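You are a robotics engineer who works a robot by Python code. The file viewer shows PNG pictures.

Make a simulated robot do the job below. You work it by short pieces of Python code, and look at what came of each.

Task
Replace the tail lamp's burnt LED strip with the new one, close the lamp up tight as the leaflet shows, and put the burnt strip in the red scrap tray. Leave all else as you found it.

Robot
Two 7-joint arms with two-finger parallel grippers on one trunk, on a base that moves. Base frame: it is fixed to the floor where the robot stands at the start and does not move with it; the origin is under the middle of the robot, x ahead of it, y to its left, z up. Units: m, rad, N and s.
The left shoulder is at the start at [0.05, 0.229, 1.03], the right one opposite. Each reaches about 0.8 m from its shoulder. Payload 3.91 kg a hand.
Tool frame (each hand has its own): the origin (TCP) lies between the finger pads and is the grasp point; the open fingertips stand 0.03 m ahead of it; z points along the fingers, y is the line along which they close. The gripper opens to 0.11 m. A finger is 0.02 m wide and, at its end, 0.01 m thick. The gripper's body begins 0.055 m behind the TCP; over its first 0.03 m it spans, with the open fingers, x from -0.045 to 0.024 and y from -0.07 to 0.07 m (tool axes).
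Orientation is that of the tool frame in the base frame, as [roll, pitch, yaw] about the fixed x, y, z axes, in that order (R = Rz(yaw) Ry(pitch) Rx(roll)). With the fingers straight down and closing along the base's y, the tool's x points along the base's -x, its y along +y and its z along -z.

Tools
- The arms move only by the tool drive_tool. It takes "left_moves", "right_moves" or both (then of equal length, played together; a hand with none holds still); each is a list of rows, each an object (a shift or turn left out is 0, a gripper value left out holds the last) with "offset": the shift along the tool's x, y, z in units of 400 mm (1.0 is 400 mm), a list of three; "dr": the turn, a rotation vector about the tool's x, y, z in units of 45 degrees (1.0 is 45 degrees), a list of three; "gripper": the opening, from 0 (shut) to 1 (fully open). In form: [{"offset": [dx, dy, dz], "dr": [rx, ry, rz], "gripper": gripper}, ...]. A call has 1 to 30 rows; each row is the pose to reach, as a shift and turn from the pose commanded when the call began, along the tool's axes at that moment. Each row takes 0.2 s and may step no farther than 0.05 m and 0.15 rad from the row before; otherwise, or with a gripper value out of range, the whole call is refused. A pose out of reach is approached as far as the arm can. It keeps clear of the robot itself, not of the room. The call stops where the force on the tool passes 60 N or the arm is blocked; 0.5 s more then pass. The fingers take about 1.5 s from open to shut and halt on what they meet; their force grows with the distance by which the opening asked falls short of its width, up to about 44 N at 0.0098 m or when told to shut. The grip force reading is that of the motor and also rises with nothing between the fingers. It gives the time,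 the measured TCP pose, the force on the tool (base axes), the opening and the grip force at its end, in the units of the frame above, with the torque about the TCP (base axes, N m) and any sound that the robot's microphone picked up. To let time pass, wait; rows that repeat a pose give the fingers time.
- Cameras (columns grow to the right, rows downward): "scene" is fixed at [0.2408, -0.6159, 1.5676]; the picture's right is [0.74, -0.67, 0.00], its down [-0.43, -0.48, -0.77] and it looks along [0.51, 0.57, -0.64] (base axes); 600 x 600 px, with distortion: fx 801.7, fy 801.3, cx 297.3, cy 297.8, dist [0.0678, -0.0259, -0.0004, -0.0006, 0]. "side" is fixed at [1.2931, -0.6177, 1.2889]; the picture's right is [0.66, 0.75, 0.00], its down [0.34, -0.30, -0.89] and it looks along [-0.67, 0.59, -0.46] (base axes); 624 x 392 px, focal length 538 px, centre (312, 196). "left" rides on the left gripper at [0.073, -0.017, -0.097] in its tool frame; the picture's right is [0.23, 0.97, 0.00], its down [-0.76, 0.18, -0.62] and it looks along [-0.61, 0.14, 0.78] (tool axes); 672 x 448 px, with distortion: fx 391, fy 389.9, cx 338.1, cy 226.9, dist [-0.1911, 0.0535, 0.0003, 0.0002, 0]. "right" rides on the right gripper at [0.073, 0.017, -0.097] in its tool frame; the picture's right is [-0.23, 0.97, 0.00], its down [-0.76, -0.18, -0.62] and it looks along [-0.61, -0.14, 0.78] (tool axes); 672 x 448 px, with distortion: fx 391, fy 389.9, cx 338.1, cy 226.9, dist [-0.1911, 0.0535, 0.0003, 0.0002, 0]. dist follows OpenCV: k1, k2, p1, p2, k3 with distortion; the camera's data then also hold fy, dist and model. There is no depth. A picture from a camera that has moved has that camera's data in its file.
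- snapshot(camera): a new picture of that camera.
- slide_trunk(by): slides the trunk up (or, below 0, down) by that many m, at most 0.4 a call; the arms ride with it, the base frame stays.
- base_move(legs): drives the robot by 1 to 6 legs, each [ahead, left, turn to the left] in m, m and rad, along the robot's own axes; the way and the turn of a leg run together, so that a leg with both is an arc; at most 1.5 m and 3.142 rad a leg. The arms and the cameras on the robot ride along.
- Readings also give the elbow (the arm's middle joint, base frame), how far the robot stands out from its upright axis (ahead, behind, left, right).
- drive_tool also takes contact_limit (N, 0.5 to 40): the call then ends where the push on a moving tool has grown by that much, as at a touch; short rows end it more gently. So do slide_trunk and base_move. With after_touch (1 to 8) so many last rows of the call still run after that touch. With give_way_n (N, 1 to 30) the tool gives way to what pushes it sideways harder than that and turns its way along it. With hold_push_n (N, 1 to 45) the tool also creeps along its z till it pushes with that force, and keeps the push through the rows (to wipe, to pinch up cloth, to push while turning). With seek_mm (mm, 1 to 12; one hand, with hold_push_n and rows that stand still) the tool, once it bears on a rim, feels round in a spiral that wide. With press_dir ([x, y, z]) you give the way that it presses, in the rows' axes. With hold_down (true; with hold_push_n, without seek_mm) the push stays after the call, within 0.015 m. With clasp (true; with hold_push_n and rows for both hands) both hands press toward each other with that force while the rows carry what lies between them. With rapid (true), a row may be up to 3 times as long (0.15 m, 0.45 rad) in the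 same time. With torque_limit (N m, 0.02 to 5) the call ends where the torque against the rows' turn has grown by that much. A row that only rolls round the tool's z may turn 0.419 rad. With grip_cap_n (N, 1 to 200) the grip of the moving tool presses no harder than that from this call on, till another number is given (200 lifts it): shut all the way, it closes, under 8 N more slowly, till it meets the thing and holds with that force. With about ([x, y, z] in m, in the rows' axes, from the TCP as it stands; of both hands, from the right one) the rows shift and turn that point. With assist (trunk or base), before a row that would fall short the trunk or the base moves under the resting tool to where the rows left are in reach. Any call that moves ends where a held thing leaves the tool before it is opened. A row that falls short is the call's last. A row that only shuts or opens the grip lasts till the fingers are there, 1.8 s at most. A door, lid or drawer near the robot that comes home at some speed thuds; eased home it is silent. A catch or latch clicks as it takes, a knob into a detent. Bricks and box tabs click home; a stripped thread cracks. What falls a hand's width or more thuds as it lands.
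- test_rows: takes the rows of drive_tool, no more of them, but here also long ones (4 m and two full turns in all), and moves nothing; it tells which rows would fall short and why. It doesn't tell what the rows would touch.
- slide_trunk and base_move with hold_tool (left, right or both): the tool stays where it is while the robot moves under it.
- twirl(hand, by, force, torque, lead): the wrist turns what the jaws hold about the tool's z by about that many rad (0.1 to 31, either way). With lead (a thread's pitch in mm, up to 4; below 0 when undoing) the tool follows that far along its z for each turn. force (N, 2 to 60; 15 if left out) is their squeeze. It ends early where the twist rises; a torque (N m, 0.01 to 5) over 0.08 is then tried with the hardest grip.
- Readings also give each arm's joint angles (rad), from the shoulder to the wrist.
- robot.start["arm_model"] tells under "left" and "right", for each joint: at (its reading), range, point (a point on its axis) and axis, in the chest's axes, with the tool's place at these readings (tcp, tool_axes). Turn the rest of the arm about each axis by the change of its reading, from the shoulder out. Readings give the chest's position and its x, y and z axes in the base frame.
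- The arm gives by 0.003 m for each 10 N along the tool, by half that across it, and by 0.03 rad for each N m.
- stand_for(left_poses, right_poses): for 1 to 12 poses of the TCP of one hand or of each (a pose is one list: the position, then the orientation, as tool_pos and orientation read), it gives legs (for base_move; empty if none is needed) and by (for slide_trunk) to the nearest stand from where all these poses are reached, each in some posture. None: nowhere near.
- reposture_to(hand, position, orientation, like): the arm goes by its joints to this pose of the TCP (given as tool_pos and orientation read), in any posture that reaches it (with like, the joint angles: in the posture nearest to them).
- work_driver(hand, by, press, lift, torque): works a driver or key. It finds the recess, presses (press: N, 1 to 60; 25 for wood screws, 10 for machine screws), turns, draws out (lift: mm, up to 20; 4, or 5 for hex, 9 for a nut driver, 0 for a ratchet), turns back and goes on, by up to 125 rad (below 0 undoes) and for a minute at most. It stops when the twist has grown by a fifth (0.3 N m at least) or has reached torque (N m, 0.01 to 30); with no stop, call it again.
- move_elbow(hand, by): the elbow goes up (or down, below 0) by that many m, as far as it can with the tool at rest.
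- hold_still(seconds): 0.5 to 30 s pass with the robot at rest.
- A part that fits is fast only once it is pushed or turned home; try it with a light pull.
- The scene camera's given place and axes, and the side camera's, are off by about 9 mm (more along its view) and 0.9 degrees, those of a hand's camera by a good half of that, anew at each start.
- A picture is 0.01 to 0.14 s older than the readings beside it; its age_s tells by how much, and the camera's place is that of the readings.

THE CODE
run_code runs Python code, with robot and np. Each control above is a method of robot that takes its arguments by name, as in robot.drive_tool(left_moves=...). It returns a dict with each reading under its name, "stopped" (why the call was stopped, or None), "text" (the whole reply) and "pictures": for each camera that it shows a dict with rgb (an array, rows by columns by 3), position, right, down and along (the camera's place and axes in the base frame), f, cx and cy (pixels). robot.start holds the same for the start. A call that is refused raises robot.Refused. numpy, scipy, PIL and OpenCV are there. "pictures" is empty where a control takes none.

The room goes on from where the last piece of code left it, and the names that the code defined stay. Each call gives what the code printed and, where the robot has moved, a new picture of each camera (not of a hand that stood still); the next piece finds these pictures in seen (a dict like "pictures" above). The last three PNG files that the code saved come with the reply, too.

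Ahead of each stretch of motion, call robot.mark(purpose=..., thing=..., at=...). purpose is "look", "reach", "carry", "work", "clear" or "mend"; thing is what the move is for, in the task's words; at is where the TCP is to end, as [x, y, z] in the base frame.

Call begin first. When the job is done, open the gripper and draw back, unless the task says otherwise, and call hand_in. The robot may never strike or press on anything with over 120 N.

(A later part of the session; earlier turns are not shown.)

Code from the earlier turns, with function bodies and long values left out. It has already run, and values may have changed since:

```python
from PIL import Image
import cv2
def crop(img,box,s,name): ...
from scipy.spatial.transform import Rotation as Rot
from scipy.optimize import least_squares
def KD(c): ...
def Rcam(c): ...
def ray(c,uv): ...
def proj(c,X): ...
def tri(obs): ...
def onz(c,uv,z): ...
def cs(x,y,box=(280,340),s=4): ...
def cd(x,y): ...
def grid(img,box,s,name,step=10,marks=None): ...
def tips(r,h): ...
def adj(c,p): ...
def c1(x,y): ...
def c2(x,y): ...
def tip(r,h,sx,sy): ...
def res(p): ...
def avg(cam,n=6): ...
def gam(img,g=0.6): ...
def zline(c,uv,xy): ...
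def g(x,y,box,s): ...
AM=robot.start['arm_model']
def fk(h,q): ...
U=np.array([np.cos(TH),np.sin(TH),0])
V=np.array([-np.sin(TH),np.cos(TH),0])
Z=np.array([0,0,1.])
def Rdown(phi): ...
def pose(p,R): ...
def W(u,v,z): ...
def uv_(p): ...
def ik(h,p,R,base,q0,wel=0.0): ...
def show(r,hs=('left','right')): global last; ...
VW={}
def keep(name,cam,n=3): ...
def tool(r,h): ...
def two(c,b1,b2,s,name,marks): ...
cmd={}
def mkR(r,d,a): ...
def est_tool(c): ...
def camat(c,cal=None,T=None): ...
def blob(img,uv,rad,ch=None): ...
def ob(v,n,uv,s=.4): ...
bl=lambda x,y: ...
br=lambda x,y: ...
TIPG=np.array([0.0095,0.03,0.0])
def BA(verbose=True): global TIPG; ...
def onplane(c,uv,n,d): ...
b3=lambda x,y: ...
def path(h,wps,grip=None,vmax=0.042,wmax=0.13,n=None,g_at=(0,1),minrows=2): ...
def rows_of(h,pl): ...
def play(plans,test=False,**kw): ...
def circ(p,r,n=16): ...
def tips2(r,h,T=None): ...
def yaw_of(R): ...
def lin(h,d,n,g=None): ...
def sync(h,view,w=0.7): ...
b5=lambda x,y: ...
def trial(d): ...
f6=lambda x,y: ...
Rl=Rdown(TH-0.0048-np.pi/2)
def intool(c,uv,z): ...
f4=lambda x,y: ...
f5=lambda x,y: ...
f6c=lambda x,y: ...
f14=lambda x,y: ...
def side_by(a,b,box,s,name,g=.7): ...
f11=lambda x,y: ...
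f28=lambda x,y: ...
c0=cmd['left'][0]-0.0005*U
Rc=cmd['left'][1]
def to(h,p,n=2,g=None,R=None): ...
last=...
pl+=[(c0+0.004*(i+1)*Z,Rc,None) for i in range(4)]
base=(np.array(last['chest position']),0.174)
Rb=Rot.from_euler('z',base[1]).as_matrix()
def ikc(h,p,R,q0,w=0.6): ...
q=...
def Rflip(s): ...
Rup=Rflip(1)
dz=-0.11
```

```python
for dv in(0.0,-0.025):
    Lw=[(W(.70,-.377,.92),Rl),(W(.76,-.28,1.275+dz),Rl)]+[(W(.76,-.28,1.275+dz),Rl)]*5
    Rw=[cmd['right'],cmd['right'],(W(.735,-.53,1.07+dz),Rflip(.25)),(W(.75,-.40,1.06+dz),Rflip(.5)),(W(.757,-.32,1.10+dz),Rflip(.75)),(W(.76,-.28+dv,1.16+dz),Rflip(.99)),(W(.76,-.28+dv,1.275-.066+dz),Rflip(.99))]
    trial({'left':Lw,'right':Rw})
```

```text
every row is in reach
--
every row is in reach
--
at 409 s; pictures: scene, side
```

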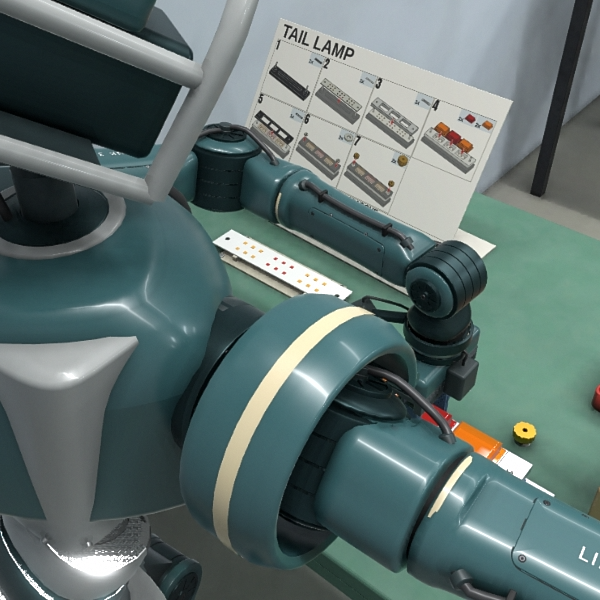

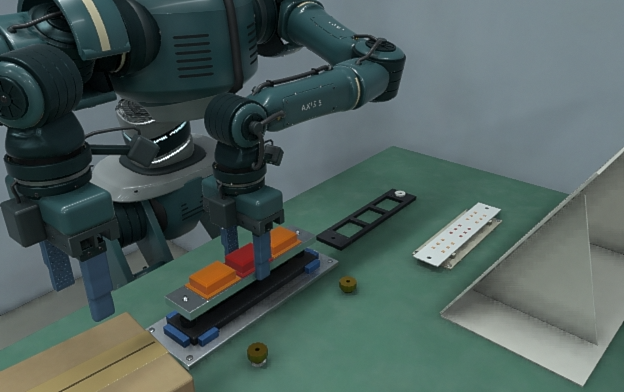

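```python
robot.mark(purpose='mend',thing='burnt LED strip clinging under the reflector',at=list(map(float,W(.76,-.28,1.275))))
r=play({'left':lin('left',0.03*Z,4)})
z0=last['chest position'][2]
r=robot.slide_trunk(by=0.11);show(r)
for h in cmd: cmd[h]=(cmd[h][0]+0.11*Z,cmd[h][1])
Lp=path('left',[(W(.76,-.28,1.275),Rl)],vmax=.028)
Rp=path('right',[(W(.735,-.53,1.07),Rflip(.25)),(W(.75,-.40,1.06),Rflip(.5)),(W(.757,-.32,1.10),Rflip(.75)),(W(.76,-.285,1.16),Rflip(.98))],wmax=.14,grip=0.056)
Rp=[(cmd['right'][0],cmd['right'][1],None)]*3+Rp
print(len(Lp),len(Rp))
play({'left':Lp,'right':Rp},test=True)
for i in range(0,len(Rp),2):
    p,R,_=Rp[i];l=Lp[min(i,len(Lp)-1)][0];print(i,'tips',uv_(p+.03*R[:,2]),'cam',uv_(p+R@np.array([.09,.017,-.097])),'wrist',uv_(p-.19*R[:,2]),'refl',uv_(l-0.037*Z))
```

```text
t 409.8 stopped None
left uvz [ 0.6977 -0.3783  0.913 ] rot [-0.     -0.0026 -0.0084] w 0.051 g 26.2 F [-0.1 -1.  -1.5] T [0.03 0.01 0.01] q [1.403, -0.253, -1.539, 1.435, 1.396, -1.621, 0.08]
left joints allow a turn about the tool's z of: [2.967, -2.967] | robot x, y, heading: [0.3938, -0.1574, 0.176] | chest position: [0.395, -0.1597, 1.1398]
left cmd [ 0.6994 -0.3772  0.9125]
t 412.2 stopped the arm was blocked (the scanner: something stands in the trunk's way); the commanded pose is now the measured one
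left uvz [ 0.6999 -0.3784  0.9599] rot [-0.     -0.0026 -0.0064] w 0.051 g 26.2 F [-0.3  0.8 -1.6] T [ 0.02 -0.   -0.02] q [1.401, -0.253, -1.548, 1.431, 1.395, -1.613, 0.079]
right uvz [ 0.7211 -0.6182  1.0285] rot [-0.005   0.0016  0.0006] w 0.0659 g 0.0 F [-1.1 -0.1 -0.2] T [0.04 0.04 0.  ] q [0.942, 1.55, -0.841, 2.07, -1.538, 1.669, -1.035]
robot x, y, heading: [0.3938, -0.1574, 0.176] | chest position: [0.3968, -0.16, 1.1919] | stops so far: 1 | stopped: the arm was blocked (the scanner: something stands in the trunk's way); the commanded pose is now the measured one
12 28
every row is in reach
0 tips [ 0.7205 -0.6186  1.0599] cam [ 0.7374 -0.5279  1.1864] wrist [ 0.7205 -0.6174  1.2799] refl [ 0.7009 -0.3748  0.9918]
2 tips [ 0.7205 -0.6186  1.0599] cam [ 0.7374 -0.5279  1.1864] wrist [ 0.7205 -0.6174  1.2799] refl [ 0.7115 -0.3578  1.036 ]
4 tips [ 0.7229 -0.6025  1.056 ] cam [ 0.74   -0.5295  1.1935] wrist [ 0.7229 -0.6307  1.2742] refl [ 0.7236 -0.3383  1.0865]
6 tips [ 0.7278 -0.5667  1.0507] cam [ 0.7451 -0.5328  1.2025] wrist [ 0.7279 -0.6517  1.2536] refl [ 0.7358 -0.3189  1.137 ]
8 tips [ 0.7327 -0.5273  1.0486] cam [ 0.7502 -0.5348  1.204 ] wrist [ 0.7328 -0.663   1.2218] refl [ 0.7479 -0.2994  1.1875]
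10 tips [ 0.7379 -0.4837  1.0496] cam [ 0.7554 -0.5322  1.1974] wrist [ 0.7379 -0.6604  1.1806] refl [ 0.7585 -0.2824  1.2317]
12 tips [ 0.7436 -0.4321  1.0522] cam [ 0.7611 -0.518   1.1819] wrist [ 0.7436 -0.6372  1.1316] refl [ 0.76  -0.28   1.238]
14 tips [ 0.7486 -0.3843  1.0572] cam [ 0.766  -0.5015  1.1595] wrist [ 0.7486 -0.6031  1.0795] refl [ 0.76  -0.28   1.238]
16 tips [ 0.7519 -0.3499  1.0679] cam [ 0.7693 -0.4901  1.1354] wrist [ 0.7519 -0.5668  1.0313] refl [ 0.76  -0.28   1.238]
18 tips [ 0.7545 -0.3225  1.0891] cam [ 0.7719 -0.4755  1.1171] wrist [ 0.7545 -0.522   0.9963] refl [ 0.76  -0.28   1.238]
20 tips [ 0.7565 -0.3029  1.114 ] cam [ 0.7739 -0.4579  1.1005] wrist [ 0.7565 -0.4707  0.9717] refl [ 0.76  -0.28   1.238]
22 tips [ 0.758  -0.2914  1.1377] cam [ 0.7754 -0.4373  1.0835] wrist [ 0.758  -0.4155  0.956 ] refl [ 0.76  -0.28   1.238]
24 tips [ 0.7592 -0.2845  1.1632] cam [ 0.7767 -0.4108  1.0724] wrist [ 0.7592 -0.356   0.9552] refl [ 0.76  -0.28   1.238]
26 tips [ 0.7599 -0.2829  1.1866] cam [ 0.7774 -0.3847  1.0688] wrist [ 0.7599 -0.3041  0.9676] refl [ 0.76  -0.28   1.238]
at 412 s; pictures: scene, right, left, side
```

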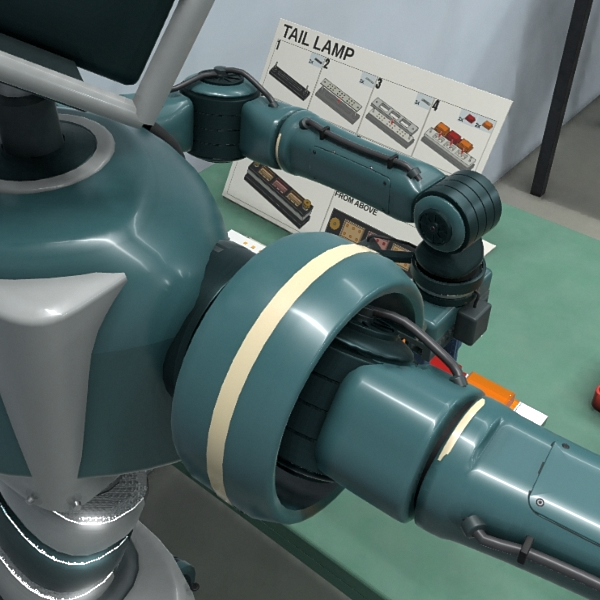

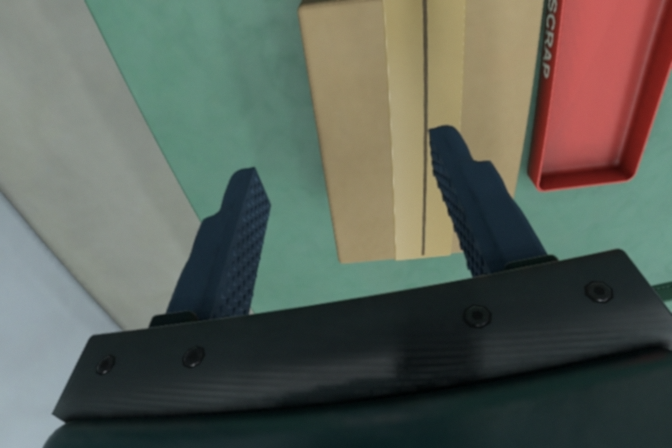

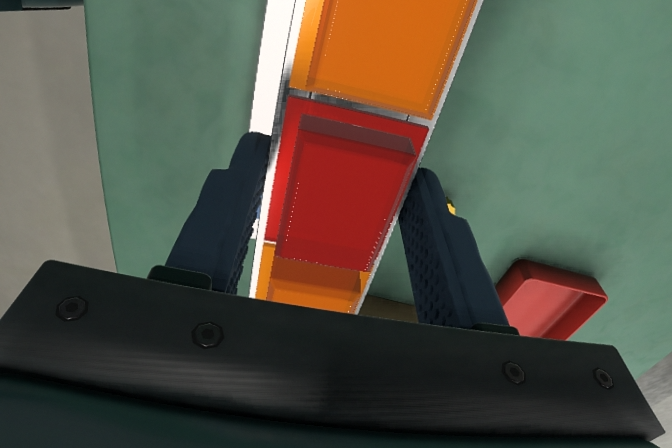

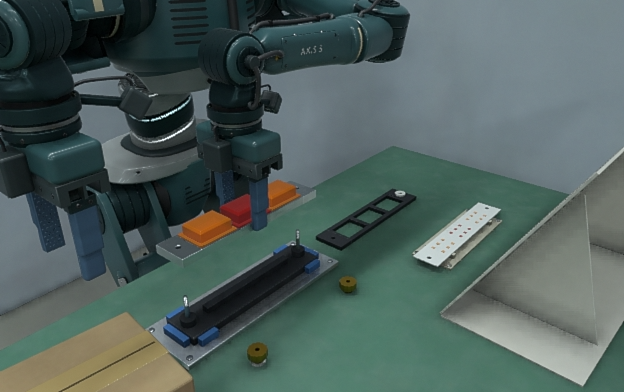

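```python
keep('L27','left');keep('R27','right');keep('D27','side',6)
for h,v in(('left','L27'),('right','R27')): cmd[h]=est_tool(VW[v])
Lp=path('left',[(W(.76,-.28,1.275),Rl)],vmax=.035)
Rp=path('right',[(W(.735,-.54,1.045),Rflip(.25)),(W(.75,-.41,1.06),Rflip(.5)),(W(.757,-.325,1.11),Rflip(.75)),(W(.76,-.285,1.165),Rflip(.98))],wmax=.14,grip=0.056)
Rp=[(cmd['right'][0],cmd['right'][1],None)]*4+Rp
print(len(Lp),len(Rp))
play({'left':Lp,'right':Rp},test=True)
for i in range(0,len(Rp),2):
    p,R,_=Rp[i];l=Lp[min(i,len(Lp)-1)][0];print(i,'tips',uv_(p+.03*R[:,2]),'cam',uv_(p+R@np.array([.09,.017,-.097])),'wrist',uv_(p-.19*R[:,2]),'refl',uv_(l-0.037*Z))
grid(gam(VW['D27']['rgb'],.8),(145,170,345,370),6,'c.png')
```

```text
12 29
every row is in reach
0 tips [ 0.7203 -0.6186  0.998 ] cam [ 0.7373 -0.5279  1.1244] wrist [ 0.7205 -0.6174  1.218 ] refl [ 0.7012 -0.3756  0.9318]
2 tips [ 0.7203 -0.6186  0.998 ] cam [ 0.7373 -0.5279  1.1244] wrist [ 0.7205 -0.6174  1.218 ] refl [ 0.7117 -0.3584  0.9868]
4 tips [ 0.7209 -0.6154  0.9987] cam [ 0.7379 -0.5289  1.1282] wrist [ 0.7211 -0.6215  1.2187] refl [ 0.7238 -0.3388  1.0496]
6 tips [ 0.7252 -0.5895  1.005 ] cam [ 0.7425 -0.5355  1.151 ] wrist [ 0.7254 -0.6466  1.2175] refl [ 0.7359 -0.3192  1.1124]
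8 tips [ 0.7302 -0.5548  1.0139] cam [ 0.7476 -0.5416  1.1689] wrist [ 0.7303 -0.6662  1.2036] refl [ 0.7479 -0.2996  1.1752]
10 tips [ 0.7353 -0.5168  1.0243] cam [ 0.7527 -0.5451  1.1774] wrist [ 0.7353 -0.6744  1.1778] refl [ 0.7585 -0.2825  1.2301]
12 tips [ 0.7408 -0.4696  1.0354] cam [ 0.7582 -0.5375  1.1754] wrist [ 0.7408 -0.6623  1.1415] refl [ 0.76  -0.28   1.238]
14 tips [ 0.7463 -0.4178  1.0474] cam [ 0.7637 -0.5204  1.1644] wrist [ 0.7463 -0.6318  1.0987] refl [ 0.76  -0.28   1.238]
16 tips [ 0.7504 -0.3757  1.062 ] cam [ 0.7678 -0.5056  1.1477] wrist [ 0.7504 -0.5956  1.0548] refl [ 0.76  -0.28   1.238]
18 tips [ 0.7533 -0.3437  1.0837] cam [ 0.7707 -0.4916  1.1319] wrist [ 0.7533 -0.5538  1.0185] refl [ 0.76  -0.28   1.238]
20 tips [ 0.7556 -0.3181  1.1103] cam [ 0.773  -0.4736  1.1176] wrist [ 0.7556 -0.5035  0.9917] refl [ 0.76  -0.28   1.238]
22 tips [ 0.7573 -0.3012  1.1359] cam [ 0.7747 -0.453   1.1018] wrist [ 0.7573 -0.4484  0.9725] refl [ 0.76  -0.28   1.238]
24 tips [ 0.7587 -0.2901  1.1601] cam [ 0.7761 -0.4274  1.0869] wrist [ 0.7587 -0.3888  0.9634] refl [ 0.76  -0.28   1.238]
26 tips [ 0.7597 -0.2839  1.1835] cam [ 0.7771 -0.397   1.0766] wrist [ 0.7597 -0.327   0.9678] refl [ 0.76  -0.28   1.238]
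28 tips [ 0.76   -0.2831  1.1949] cam [ 0.7774 -0.3808  1.0738] wrist [ 0.76   -0.2969  0.9754] refl [ 0.76  -0.28   1.238]
at 412 s; pictures: scene, side, c.png
```

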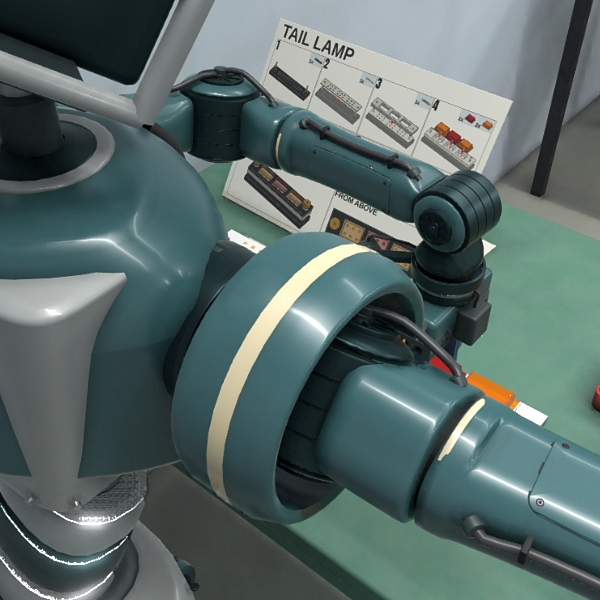

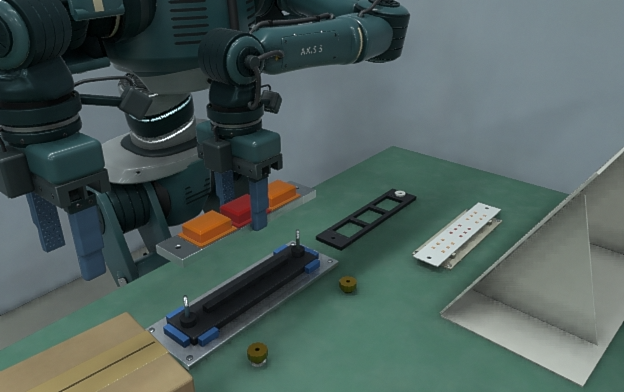

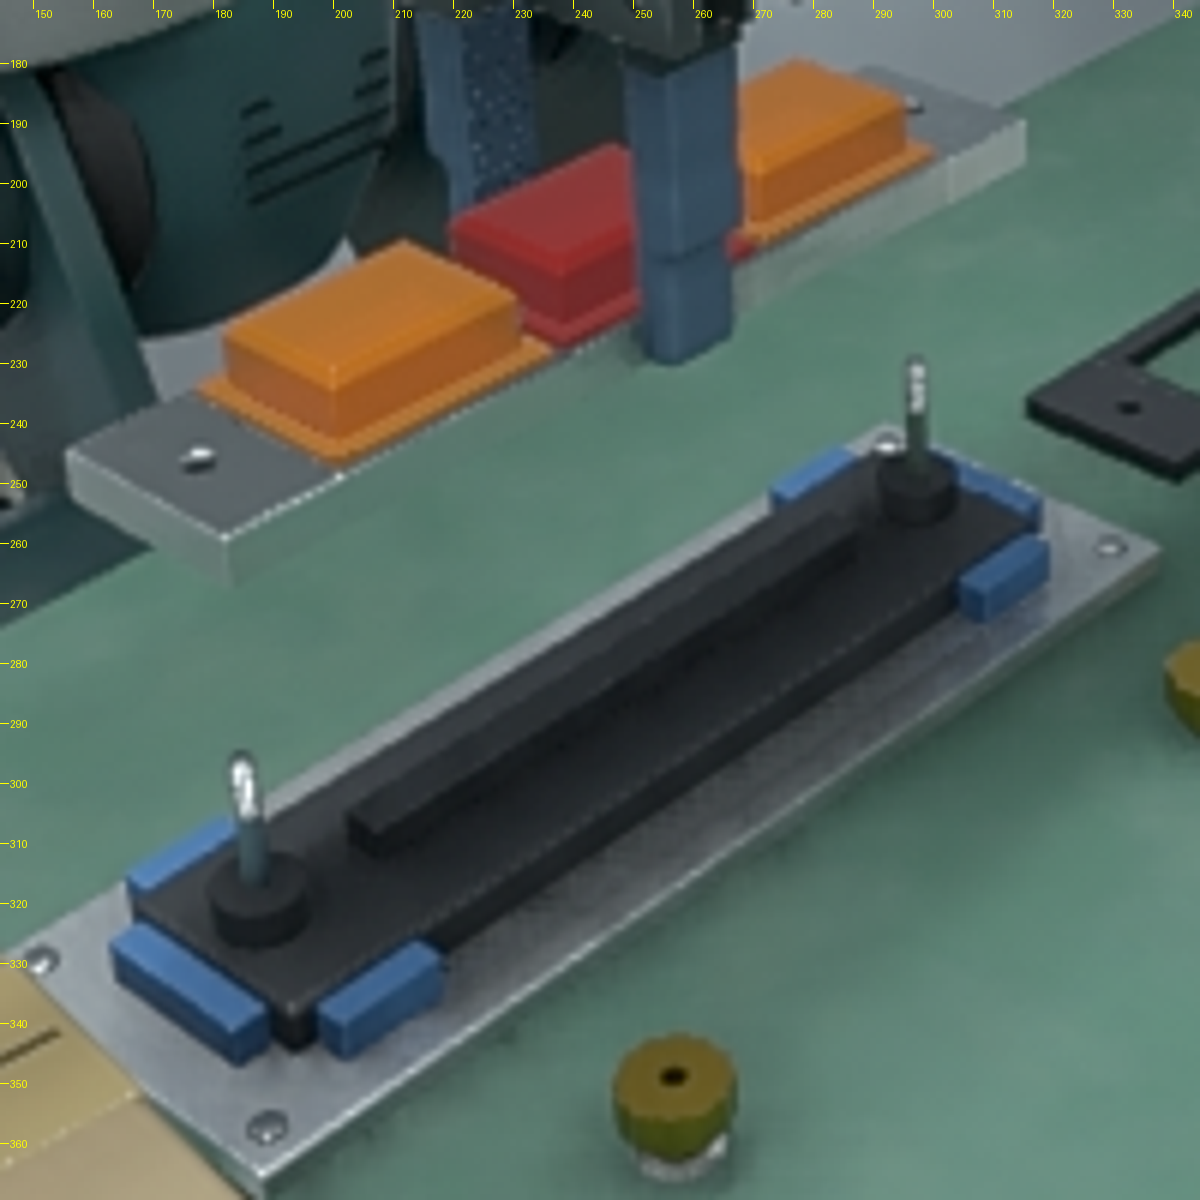

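```python
r=play({'left':Lp,'right':Rp});print(r['right_elbow'],r['left_elbow'])
keep('L28','left');keep('R28','right');keep('D28','side');keep('S28','scene')
crop(gam(VW['R28']['rgb'],.6),(170,0,520,330),3.6,'a.png')
```

```text
t 418.6 stopped None
left uvz [ 0.7593 -0.2811  1.2746] rot [ 0.009   0.0016 -0.0063] w 0.051 g 25.8 F [-0.4 -0.8 -2.1] T [ 0.01 -0.    0.04] q [2.166, -0.04, -1.45, 1.161, 2.101, -1.876, -0.279]
right uvz [ 0.7594 -0.285   1.1649] rot [ 3.0786  0.0064 -0.0029] w 0.0567 g 0.1 F [-0.4 -0.5 -0.9] T [-0.03  0.03  0.01] q [0.433, 0.298, -0.817, 1.728, 0.485, 1.292, -2.433]
left joints allow a turn about the tool's z of: [2.793, -3.665] | right joints allow a turn about the tool's z of: [5.934, -0.873] | robot x, y, heading: [0.3938, -0.1574, 0.176] | chest position: [0.3955, -0.1594, 1.1913] | stops so far: 1
left cmd [ 0.76  -0.28   1.275]
right cmd [ 0.76  -0.285  1.165]
[0.6316, -0.4274, 0.9246] [0.6592, 0.0862, 1.3687]
at 419 s; pictures: scene, right, left, side, a.png
```

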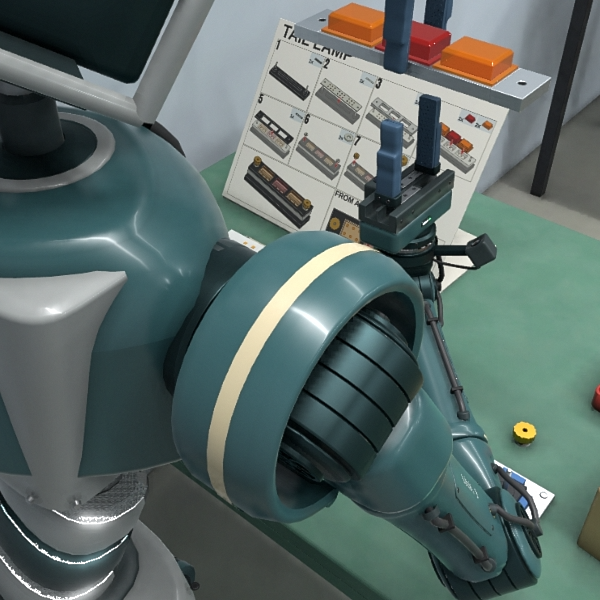

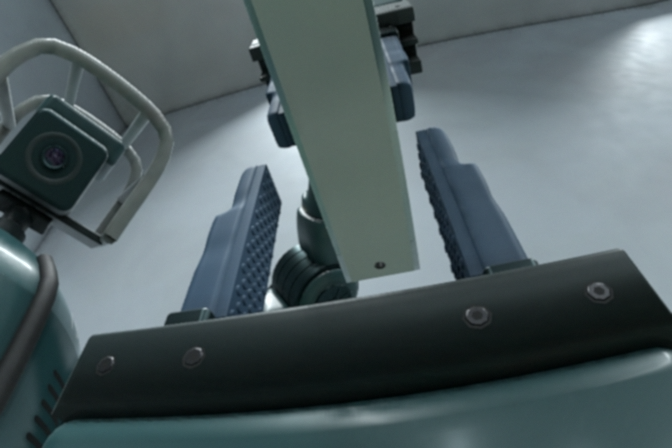

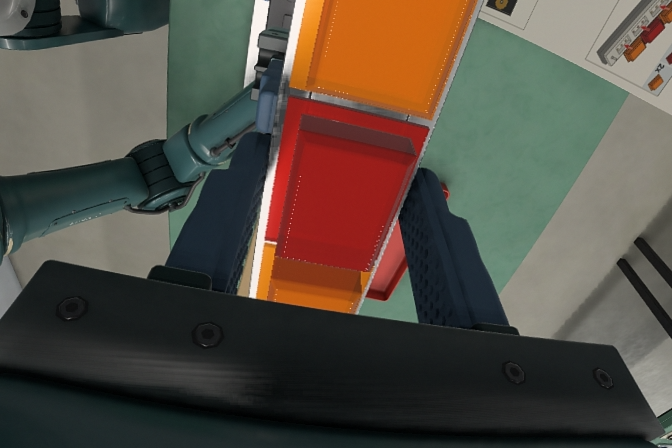

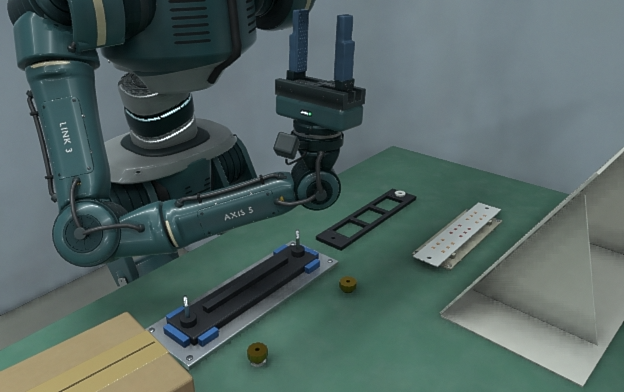

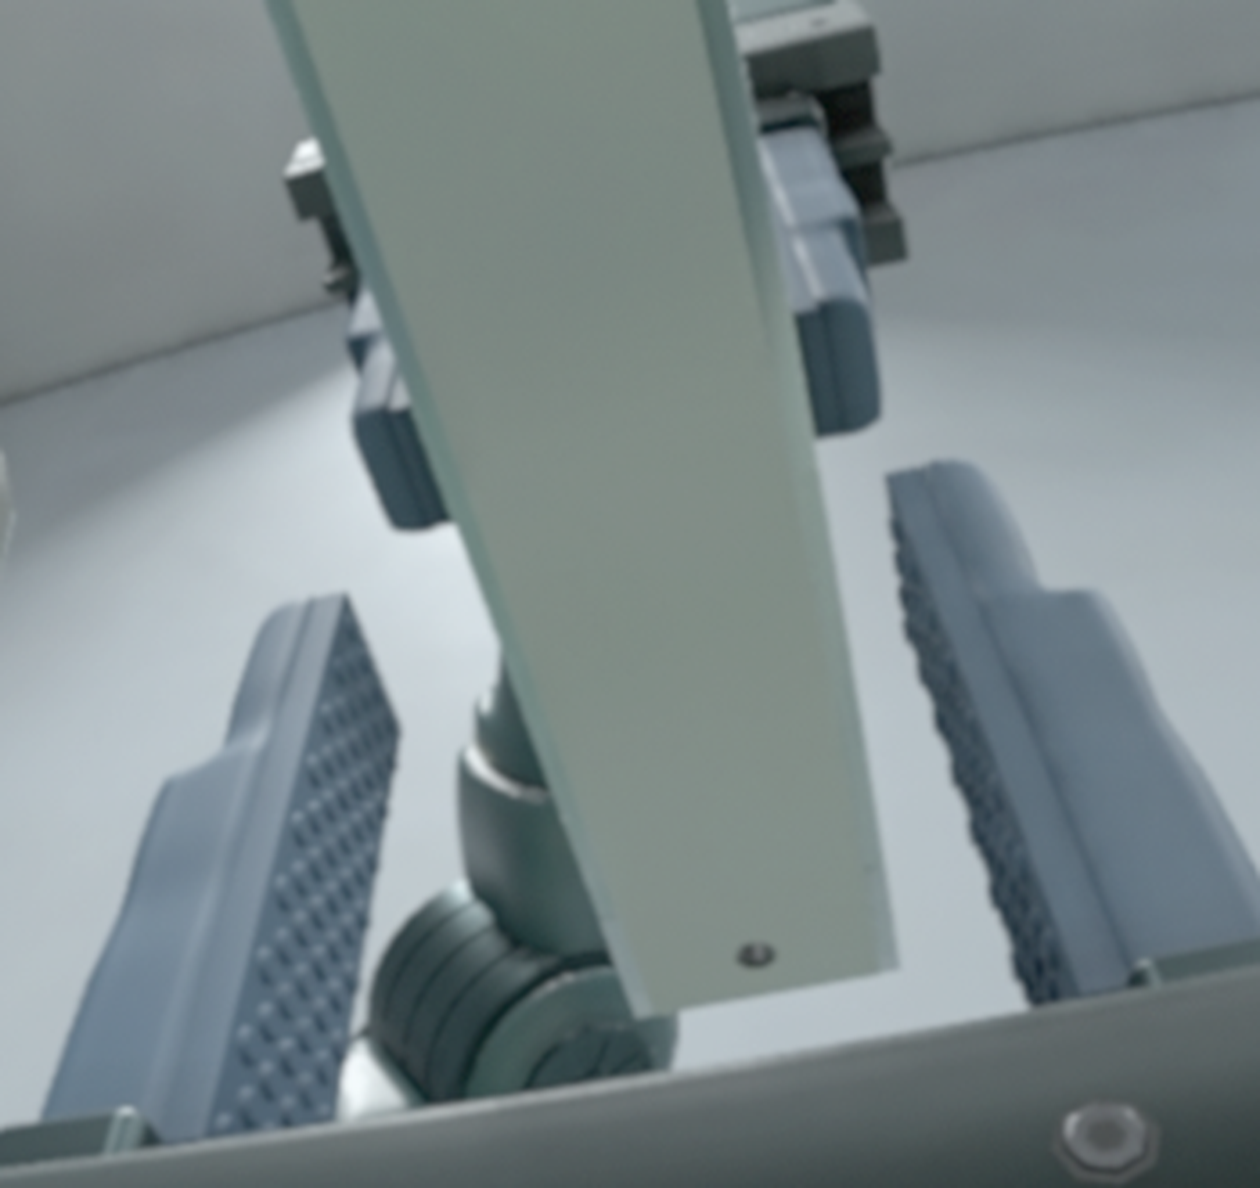

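```python
from scipy.ndimage import map_coordinates
def rectify(c,org,ex,ey,xr,yr,res=0.0001):
    xs=np.arange(xr[0],xr[1],res);ys=np.arange(yr[0],yr[1],res)
    Xg=org+xs[None,:,None]*ex+ys[:,None,None]*ey
    p=proj(c,Xg.reshape(-1,3)).reshape(len(ys),len(xs),2).astype(np.float32)
    return cv2.remap(c['rgb'],p[...,0],p[...,1],cv2.INTER_CUBIC),xs,ys
c=camat(VW['R28']);TR=est_tool(VW['R28']);TL=est_tool(VW['L28']);print(uv_(TR[0]),uv_(TL[0]))
zb=TL[0][2]-0.0365
im,xs,ys=rectify(c,W(.76,-.28,zb),U,V,(-.04,.04),(-.05,.13),.00015)
im2=np.clip((im.astype(float)-50)*2.4,0,255).astype(np.uint8);Image.fromarray(im2[::-1]).save('a.png')
import matplotlib;matplotlib.use('Agg');import matplotlib.pyplot as plt
plt.figure(figsize=(12,7))
for y in(-.04,-.02,.025,.05,.08):
    i=np.argmin(abs(ys-y));plt.plot(xs*1000,im[i-20:i+20,:,0].mean(0),label=str(y))
plt.legend();plt.grid();plt.xticks(range(-40,41,2));plt.savefig('b.png');plt.close()
```

```text
[ 0.7594 -0.2853  1.165 ] [ 0.7588 -0.2812  1.2751]
Traceback (most recent call last):
  File "code59", line 12, in <module>
    import matplotlib;matplotlib.use('Agg');import matplotlib.pyplot as plt
    ^^^^^^^^^^^^^^^^^
ModuleNotFoundError: No module named 'matplotlib'
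at 419 s; pictures: a.png
```

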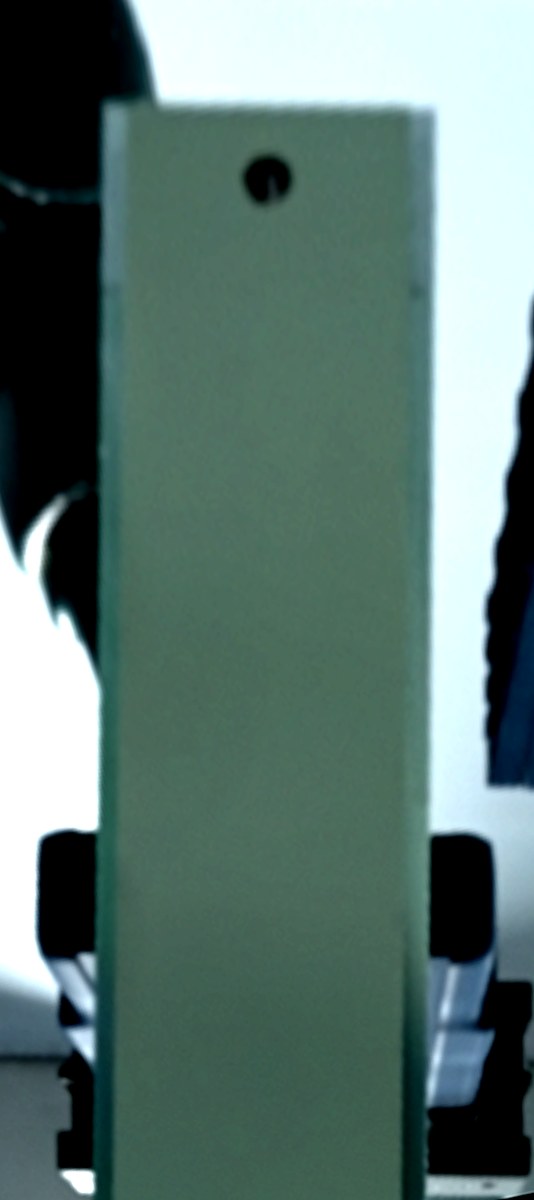

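```python
robot.mark(purpose='reach',thing='burnt LED strip',at=list(map(float,W(.7592,-.281,1.209))))
Rup2=Rot.from_rotvec(0.002*U+0.001*V-0.002*Z).as_matrix()@Rup
r=play({'right':path('right',[(W(.7596,-.281,1.2005),Rup2)],grip=0.0475,vmax=.014)})
keep('R29','right');keep('S29','scene');keep('L29','left')
c=camat(VW['R29']);TR=est_tool(VW['R29']);print(uv_(TR[0]),uv_(TR[1][:,2]))
im,xs,ys=rectify(c,W(.76,-.28,1.2395),U,V,(-.045,.045),(-.05,.075),.0001)
Image.fromarray(np.clip((im.astype(float)-30)*2.2,0,255).astype(np.uint8)[::-1]).save('a.png')
grid(gam(VW['S29']['rgb'],.8),(360,20,470,150),9,'b.png')
```

```text
t 419.9 stopped None
right uvz [ 0.7594 -0.2804  1.2017] rot [-3.1396 -0.0066 -0.011 ] w 0.0476 g 0.1 F [-0.3 -0.6  0.7] T [-0.01  0.01  0.  ] q [0.48, 0.243, -0.799, 1.772, 0.531, 1.232, -2.475]
right joints allow a turn about the tool's z of: [5.934, -0.873] | robot x, y, heading: [0.3938, -0.1574, 0.176] | chest position: [0.3956, -0.1594, 1.191] | stops so far: 1
right cmd [ 0.7596 -0.281   1.2005]
[ 0.7597 -0.2807  1.2018] [-0.0064 -0.0013  1.    ]
at 420 s; pictures: scene, right, side, a.png, b.png
```

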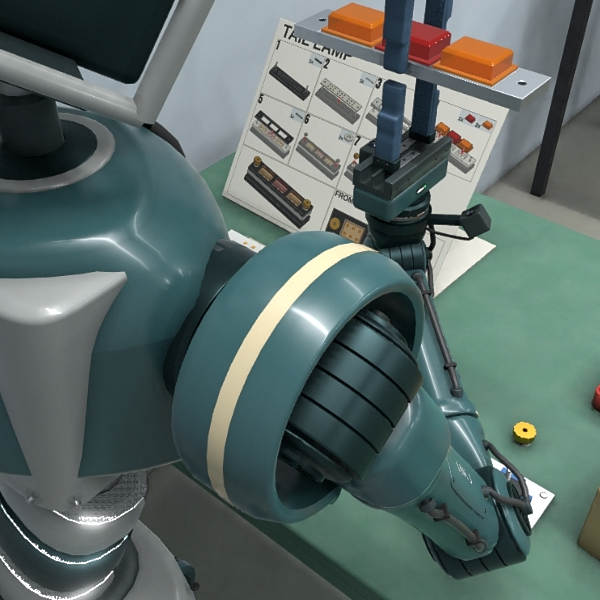

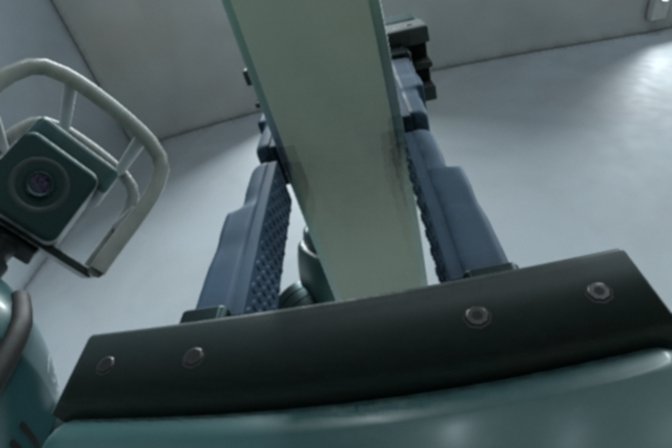

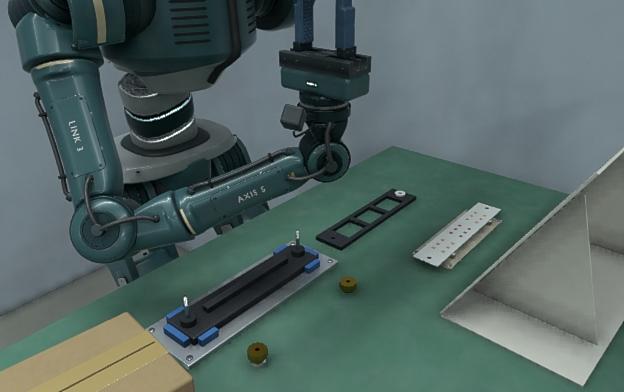

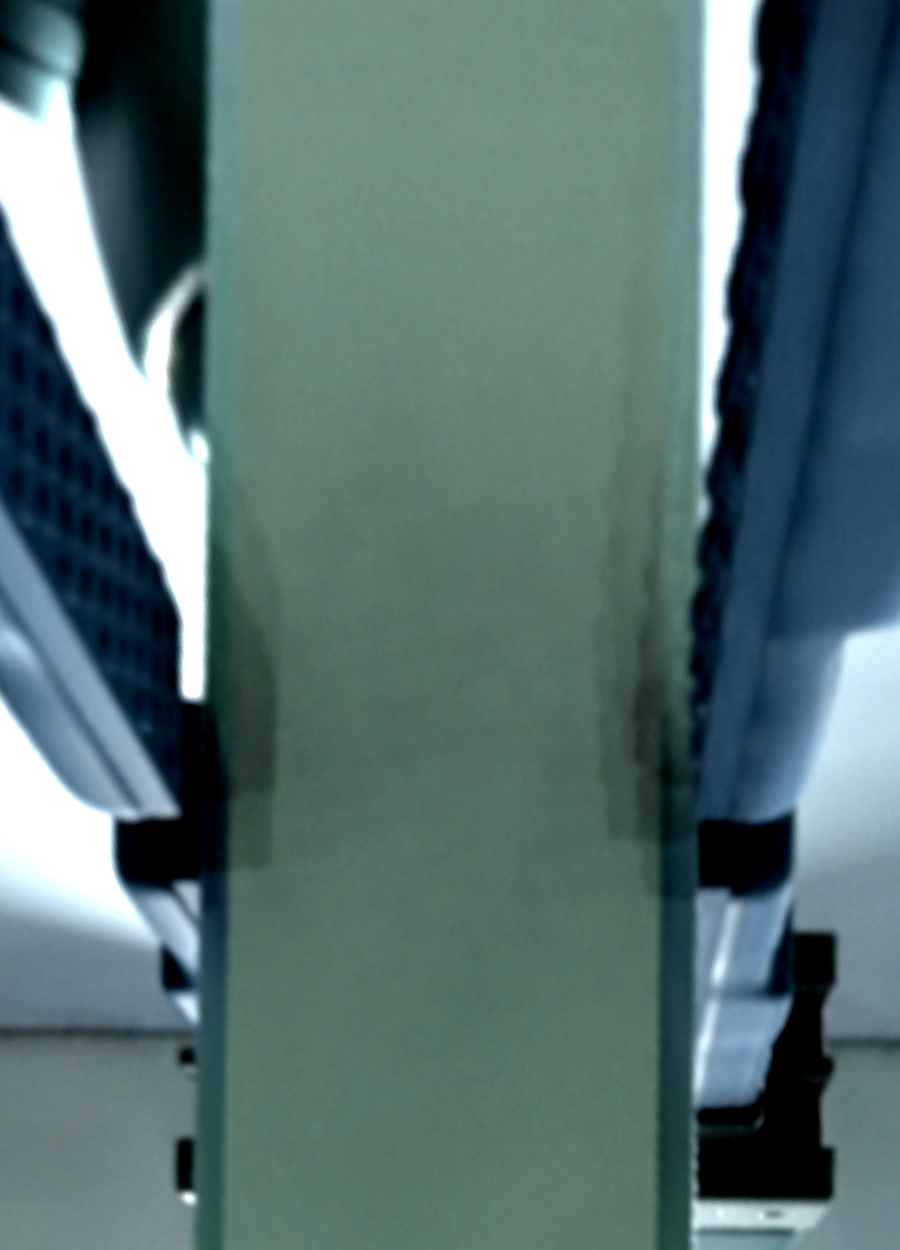

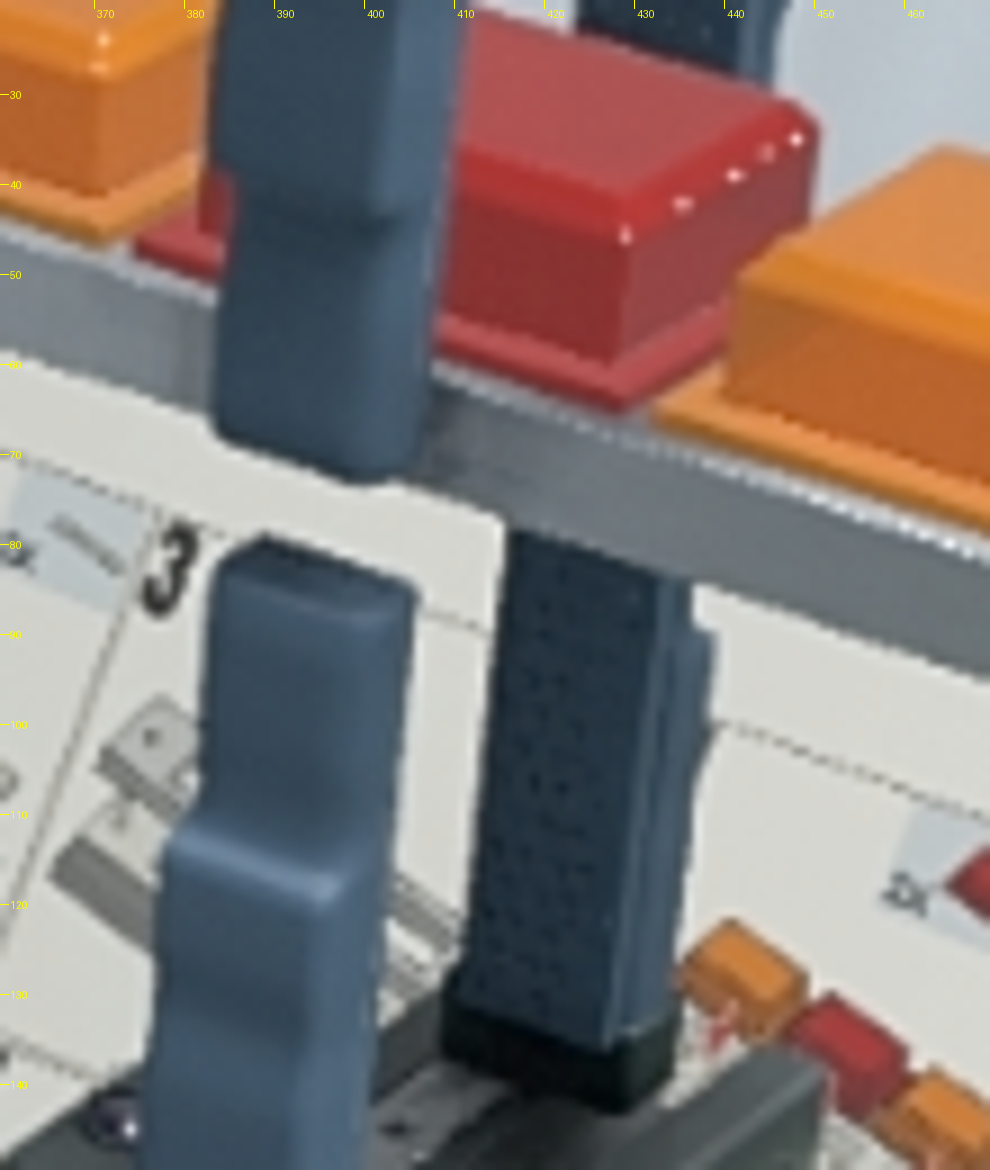

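```python
p,R=cmd['right'];R2_=Rot.from_rotvec(0.005*V).as_matrix()@R
pl=[(p+0.0015*(i+1)*Z,R2_,None) for i in range(10)]
pre=cmd['right'][0].copy()
r=play({'right':pl},contact_limit=2.5);show(r,('left',))
keep('R30','right');keep('S30','scene')
c=camat(VW['R30']);TR=est_tool(VW['R30']);print(uv_(TR[0]),uv_(TR[1][:,2]))
im,xs,ys=rectify(c,TR[0]+TIPG[1]*TR[1][:,2],U,V,(-.045,.045),(-.04,.04),.0001)
Image.fromarray(np.clip((im.astype(float)-20)*2.2,0,255).astype(np.uint8)[::-1]).save('a.png')
grid(gam(VW['S30']['rgb'],.8),(360,20,470,150),9,'b.png')
```

```text
STOPPED: cmd from reading
t 422.5 stopped stopped in row 10 (right hand): the force on the tool changed by as much as was asked; the commanded pose now lies on the row's line, as far along as the tool got
right uvz [ 0.7591 -0.2809  1.2133] rot [-3.1406 -0.0098  0.0094] w 0.0476 g 0.5 F [ 0.5  0.4 -1.8] T [0.03 0.03 0.  ] q [0.48, 0.237, -0.785, 1.799, 0.541, 1.19, -2.484]
right joints allow a turn about the tool's z of: [5.934, -0.873] | robot x, y, heading: [0.3938, -0.1574, 0.176] | chest position: [0.3955, -0.1595, 1.191] | stops so far: 1 | stopped in row 10 (right hand): the force on the tool changed by as much as was asked; the commanded pose now lies on the row's line, as far along as the tool got
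right cmd [ 0.7591 -0.2809  1.2133]
t 422.5 stopped stopped in row 10 (right hand): the force on the tool changed by as much as was asked; the commanded pose now lies on the row's line, as far along as the tool got
left uvz [ 0.7593 -0.281   1.2751] rot [ 0.009   0.0016 -0.0063] w 0.051 g 25.6 F [ 0.4  1.1 -0.6] T [ 0.02 -0.01  0.05] q [2.168, -0.042, -1.449, 1.157, 2.101, -1.878, -0.281]
right joints allow a turn about the tool's z of: [5.934, -0.873] | robot x, y, heading: [0.3938, -0.1574, 0.176] | chest position: [0.3955, -0.1595, 1.191] | stops so far: 1 | stopped in row 10 (right hand): the force on the tool changed by as much as was asked; the commanded pose now lies on the row's line, as far along as the tool got
[ 0.7594 -0.2811  1.2126] [ 0.006  -0.0011  1.    ]
at 422 s; pictures: scene, right, side, a.png, b.png
```

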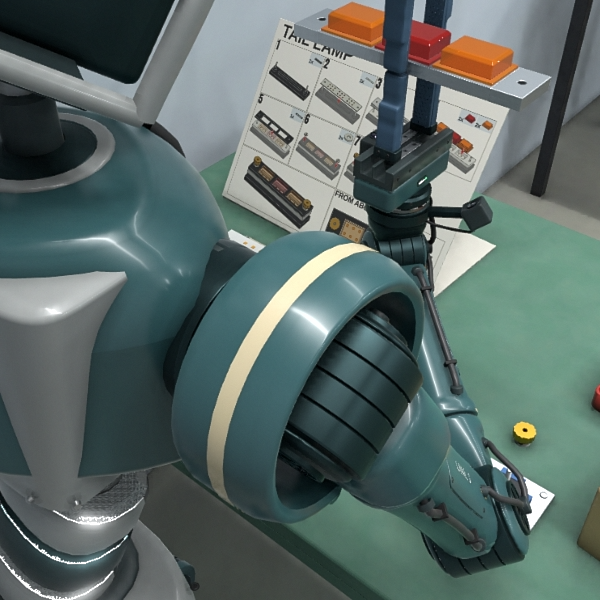

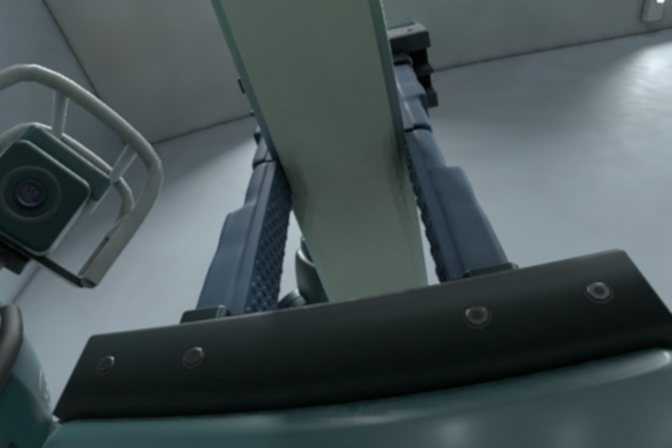

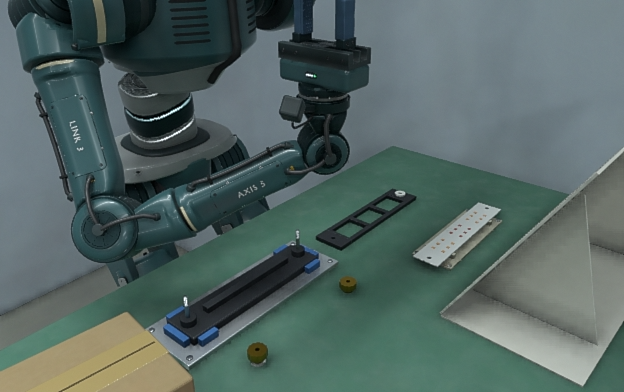

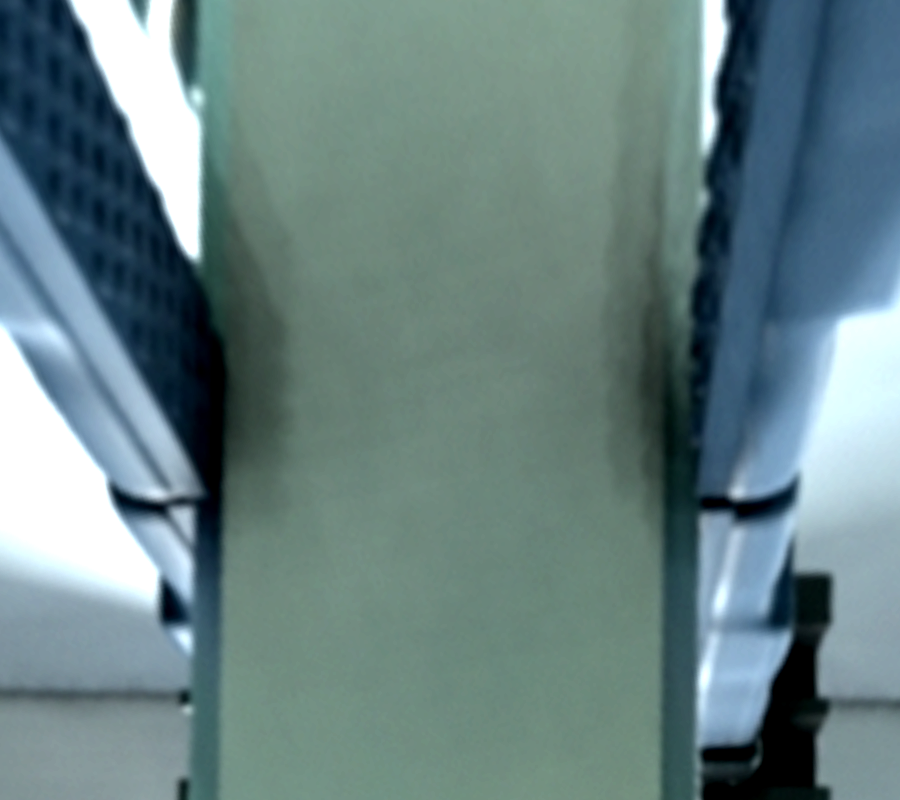

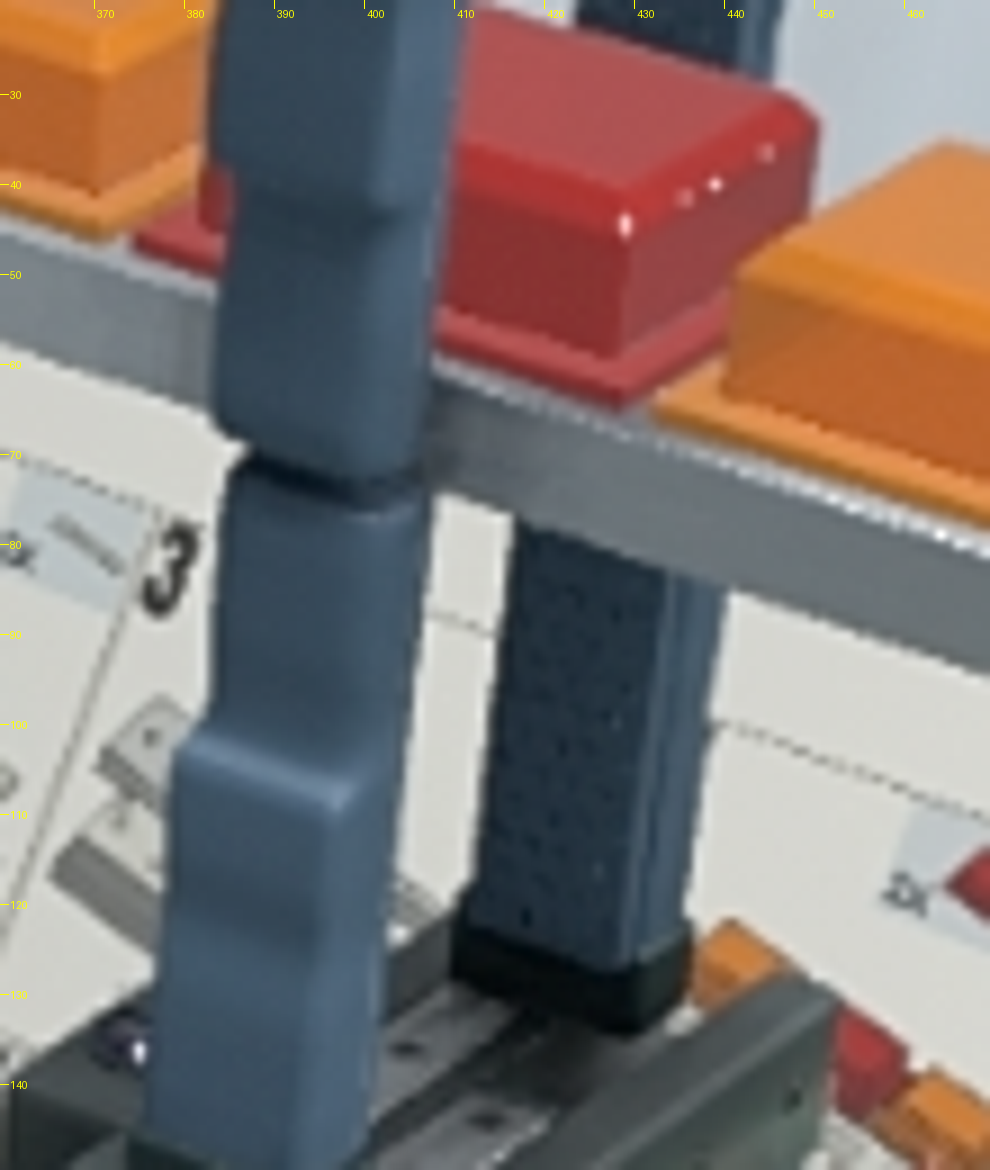

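```python
s_=camat(VW['S29']);f9=lambda x,y:cs(x,y,(360,20),9)
un=0.7595-0.0253
for n,uv in[('refl top',(100,255)),('refl top',(700,450)),('refl bot',(100,381)),('refl bot',(700,584))]: print(n,uv_(onplane(s_,f9(*uv),U,un)))
print('right tip inner edge (before)',uv_(onplane(s_,f9(265,535),U,0.7595-0.0244)),uv_(onplane(s_,f9(410,582),U,0.7595-0.0244)),'kin',1.2018+.0305)
print('right tip outer',uv_(onplane(s_,f9(300,598),U,0.7595-0.0244-.008)))
print('left tip outer',uv_(onplane(s_,f9(290,464),U,0.7595-0.026-.007)),'kin',1.2751-.0305)
grid(gam(VW['R30']['rgb'],.45),(235,130,315,210),14,'a.png');grid(gam(VW['R30']['rgb'],.45),(375,100,455,180),14,'b.png')
```

```text
refl top [ 0.7342 -0.2502  1.2533]
refl top [ 0.7342 -0.3212  1.2533]
refl bot [ 0.7342 -0.2512  1.2403]
refl bot [ 0.7342 -0.323   1.2401]
right tip inner edge (before) [ 0.7351 -0.2721  1.2296] [ 0.7351 -0.2897  1.2298] kin 1.2323
right tip outer [ 0.7271 -0.2819  1.2287]
left tip outer [ 0.7265 -0.2798  1.2425] kin 1.2446
at 422 s; pictures: a.png, b.png
```

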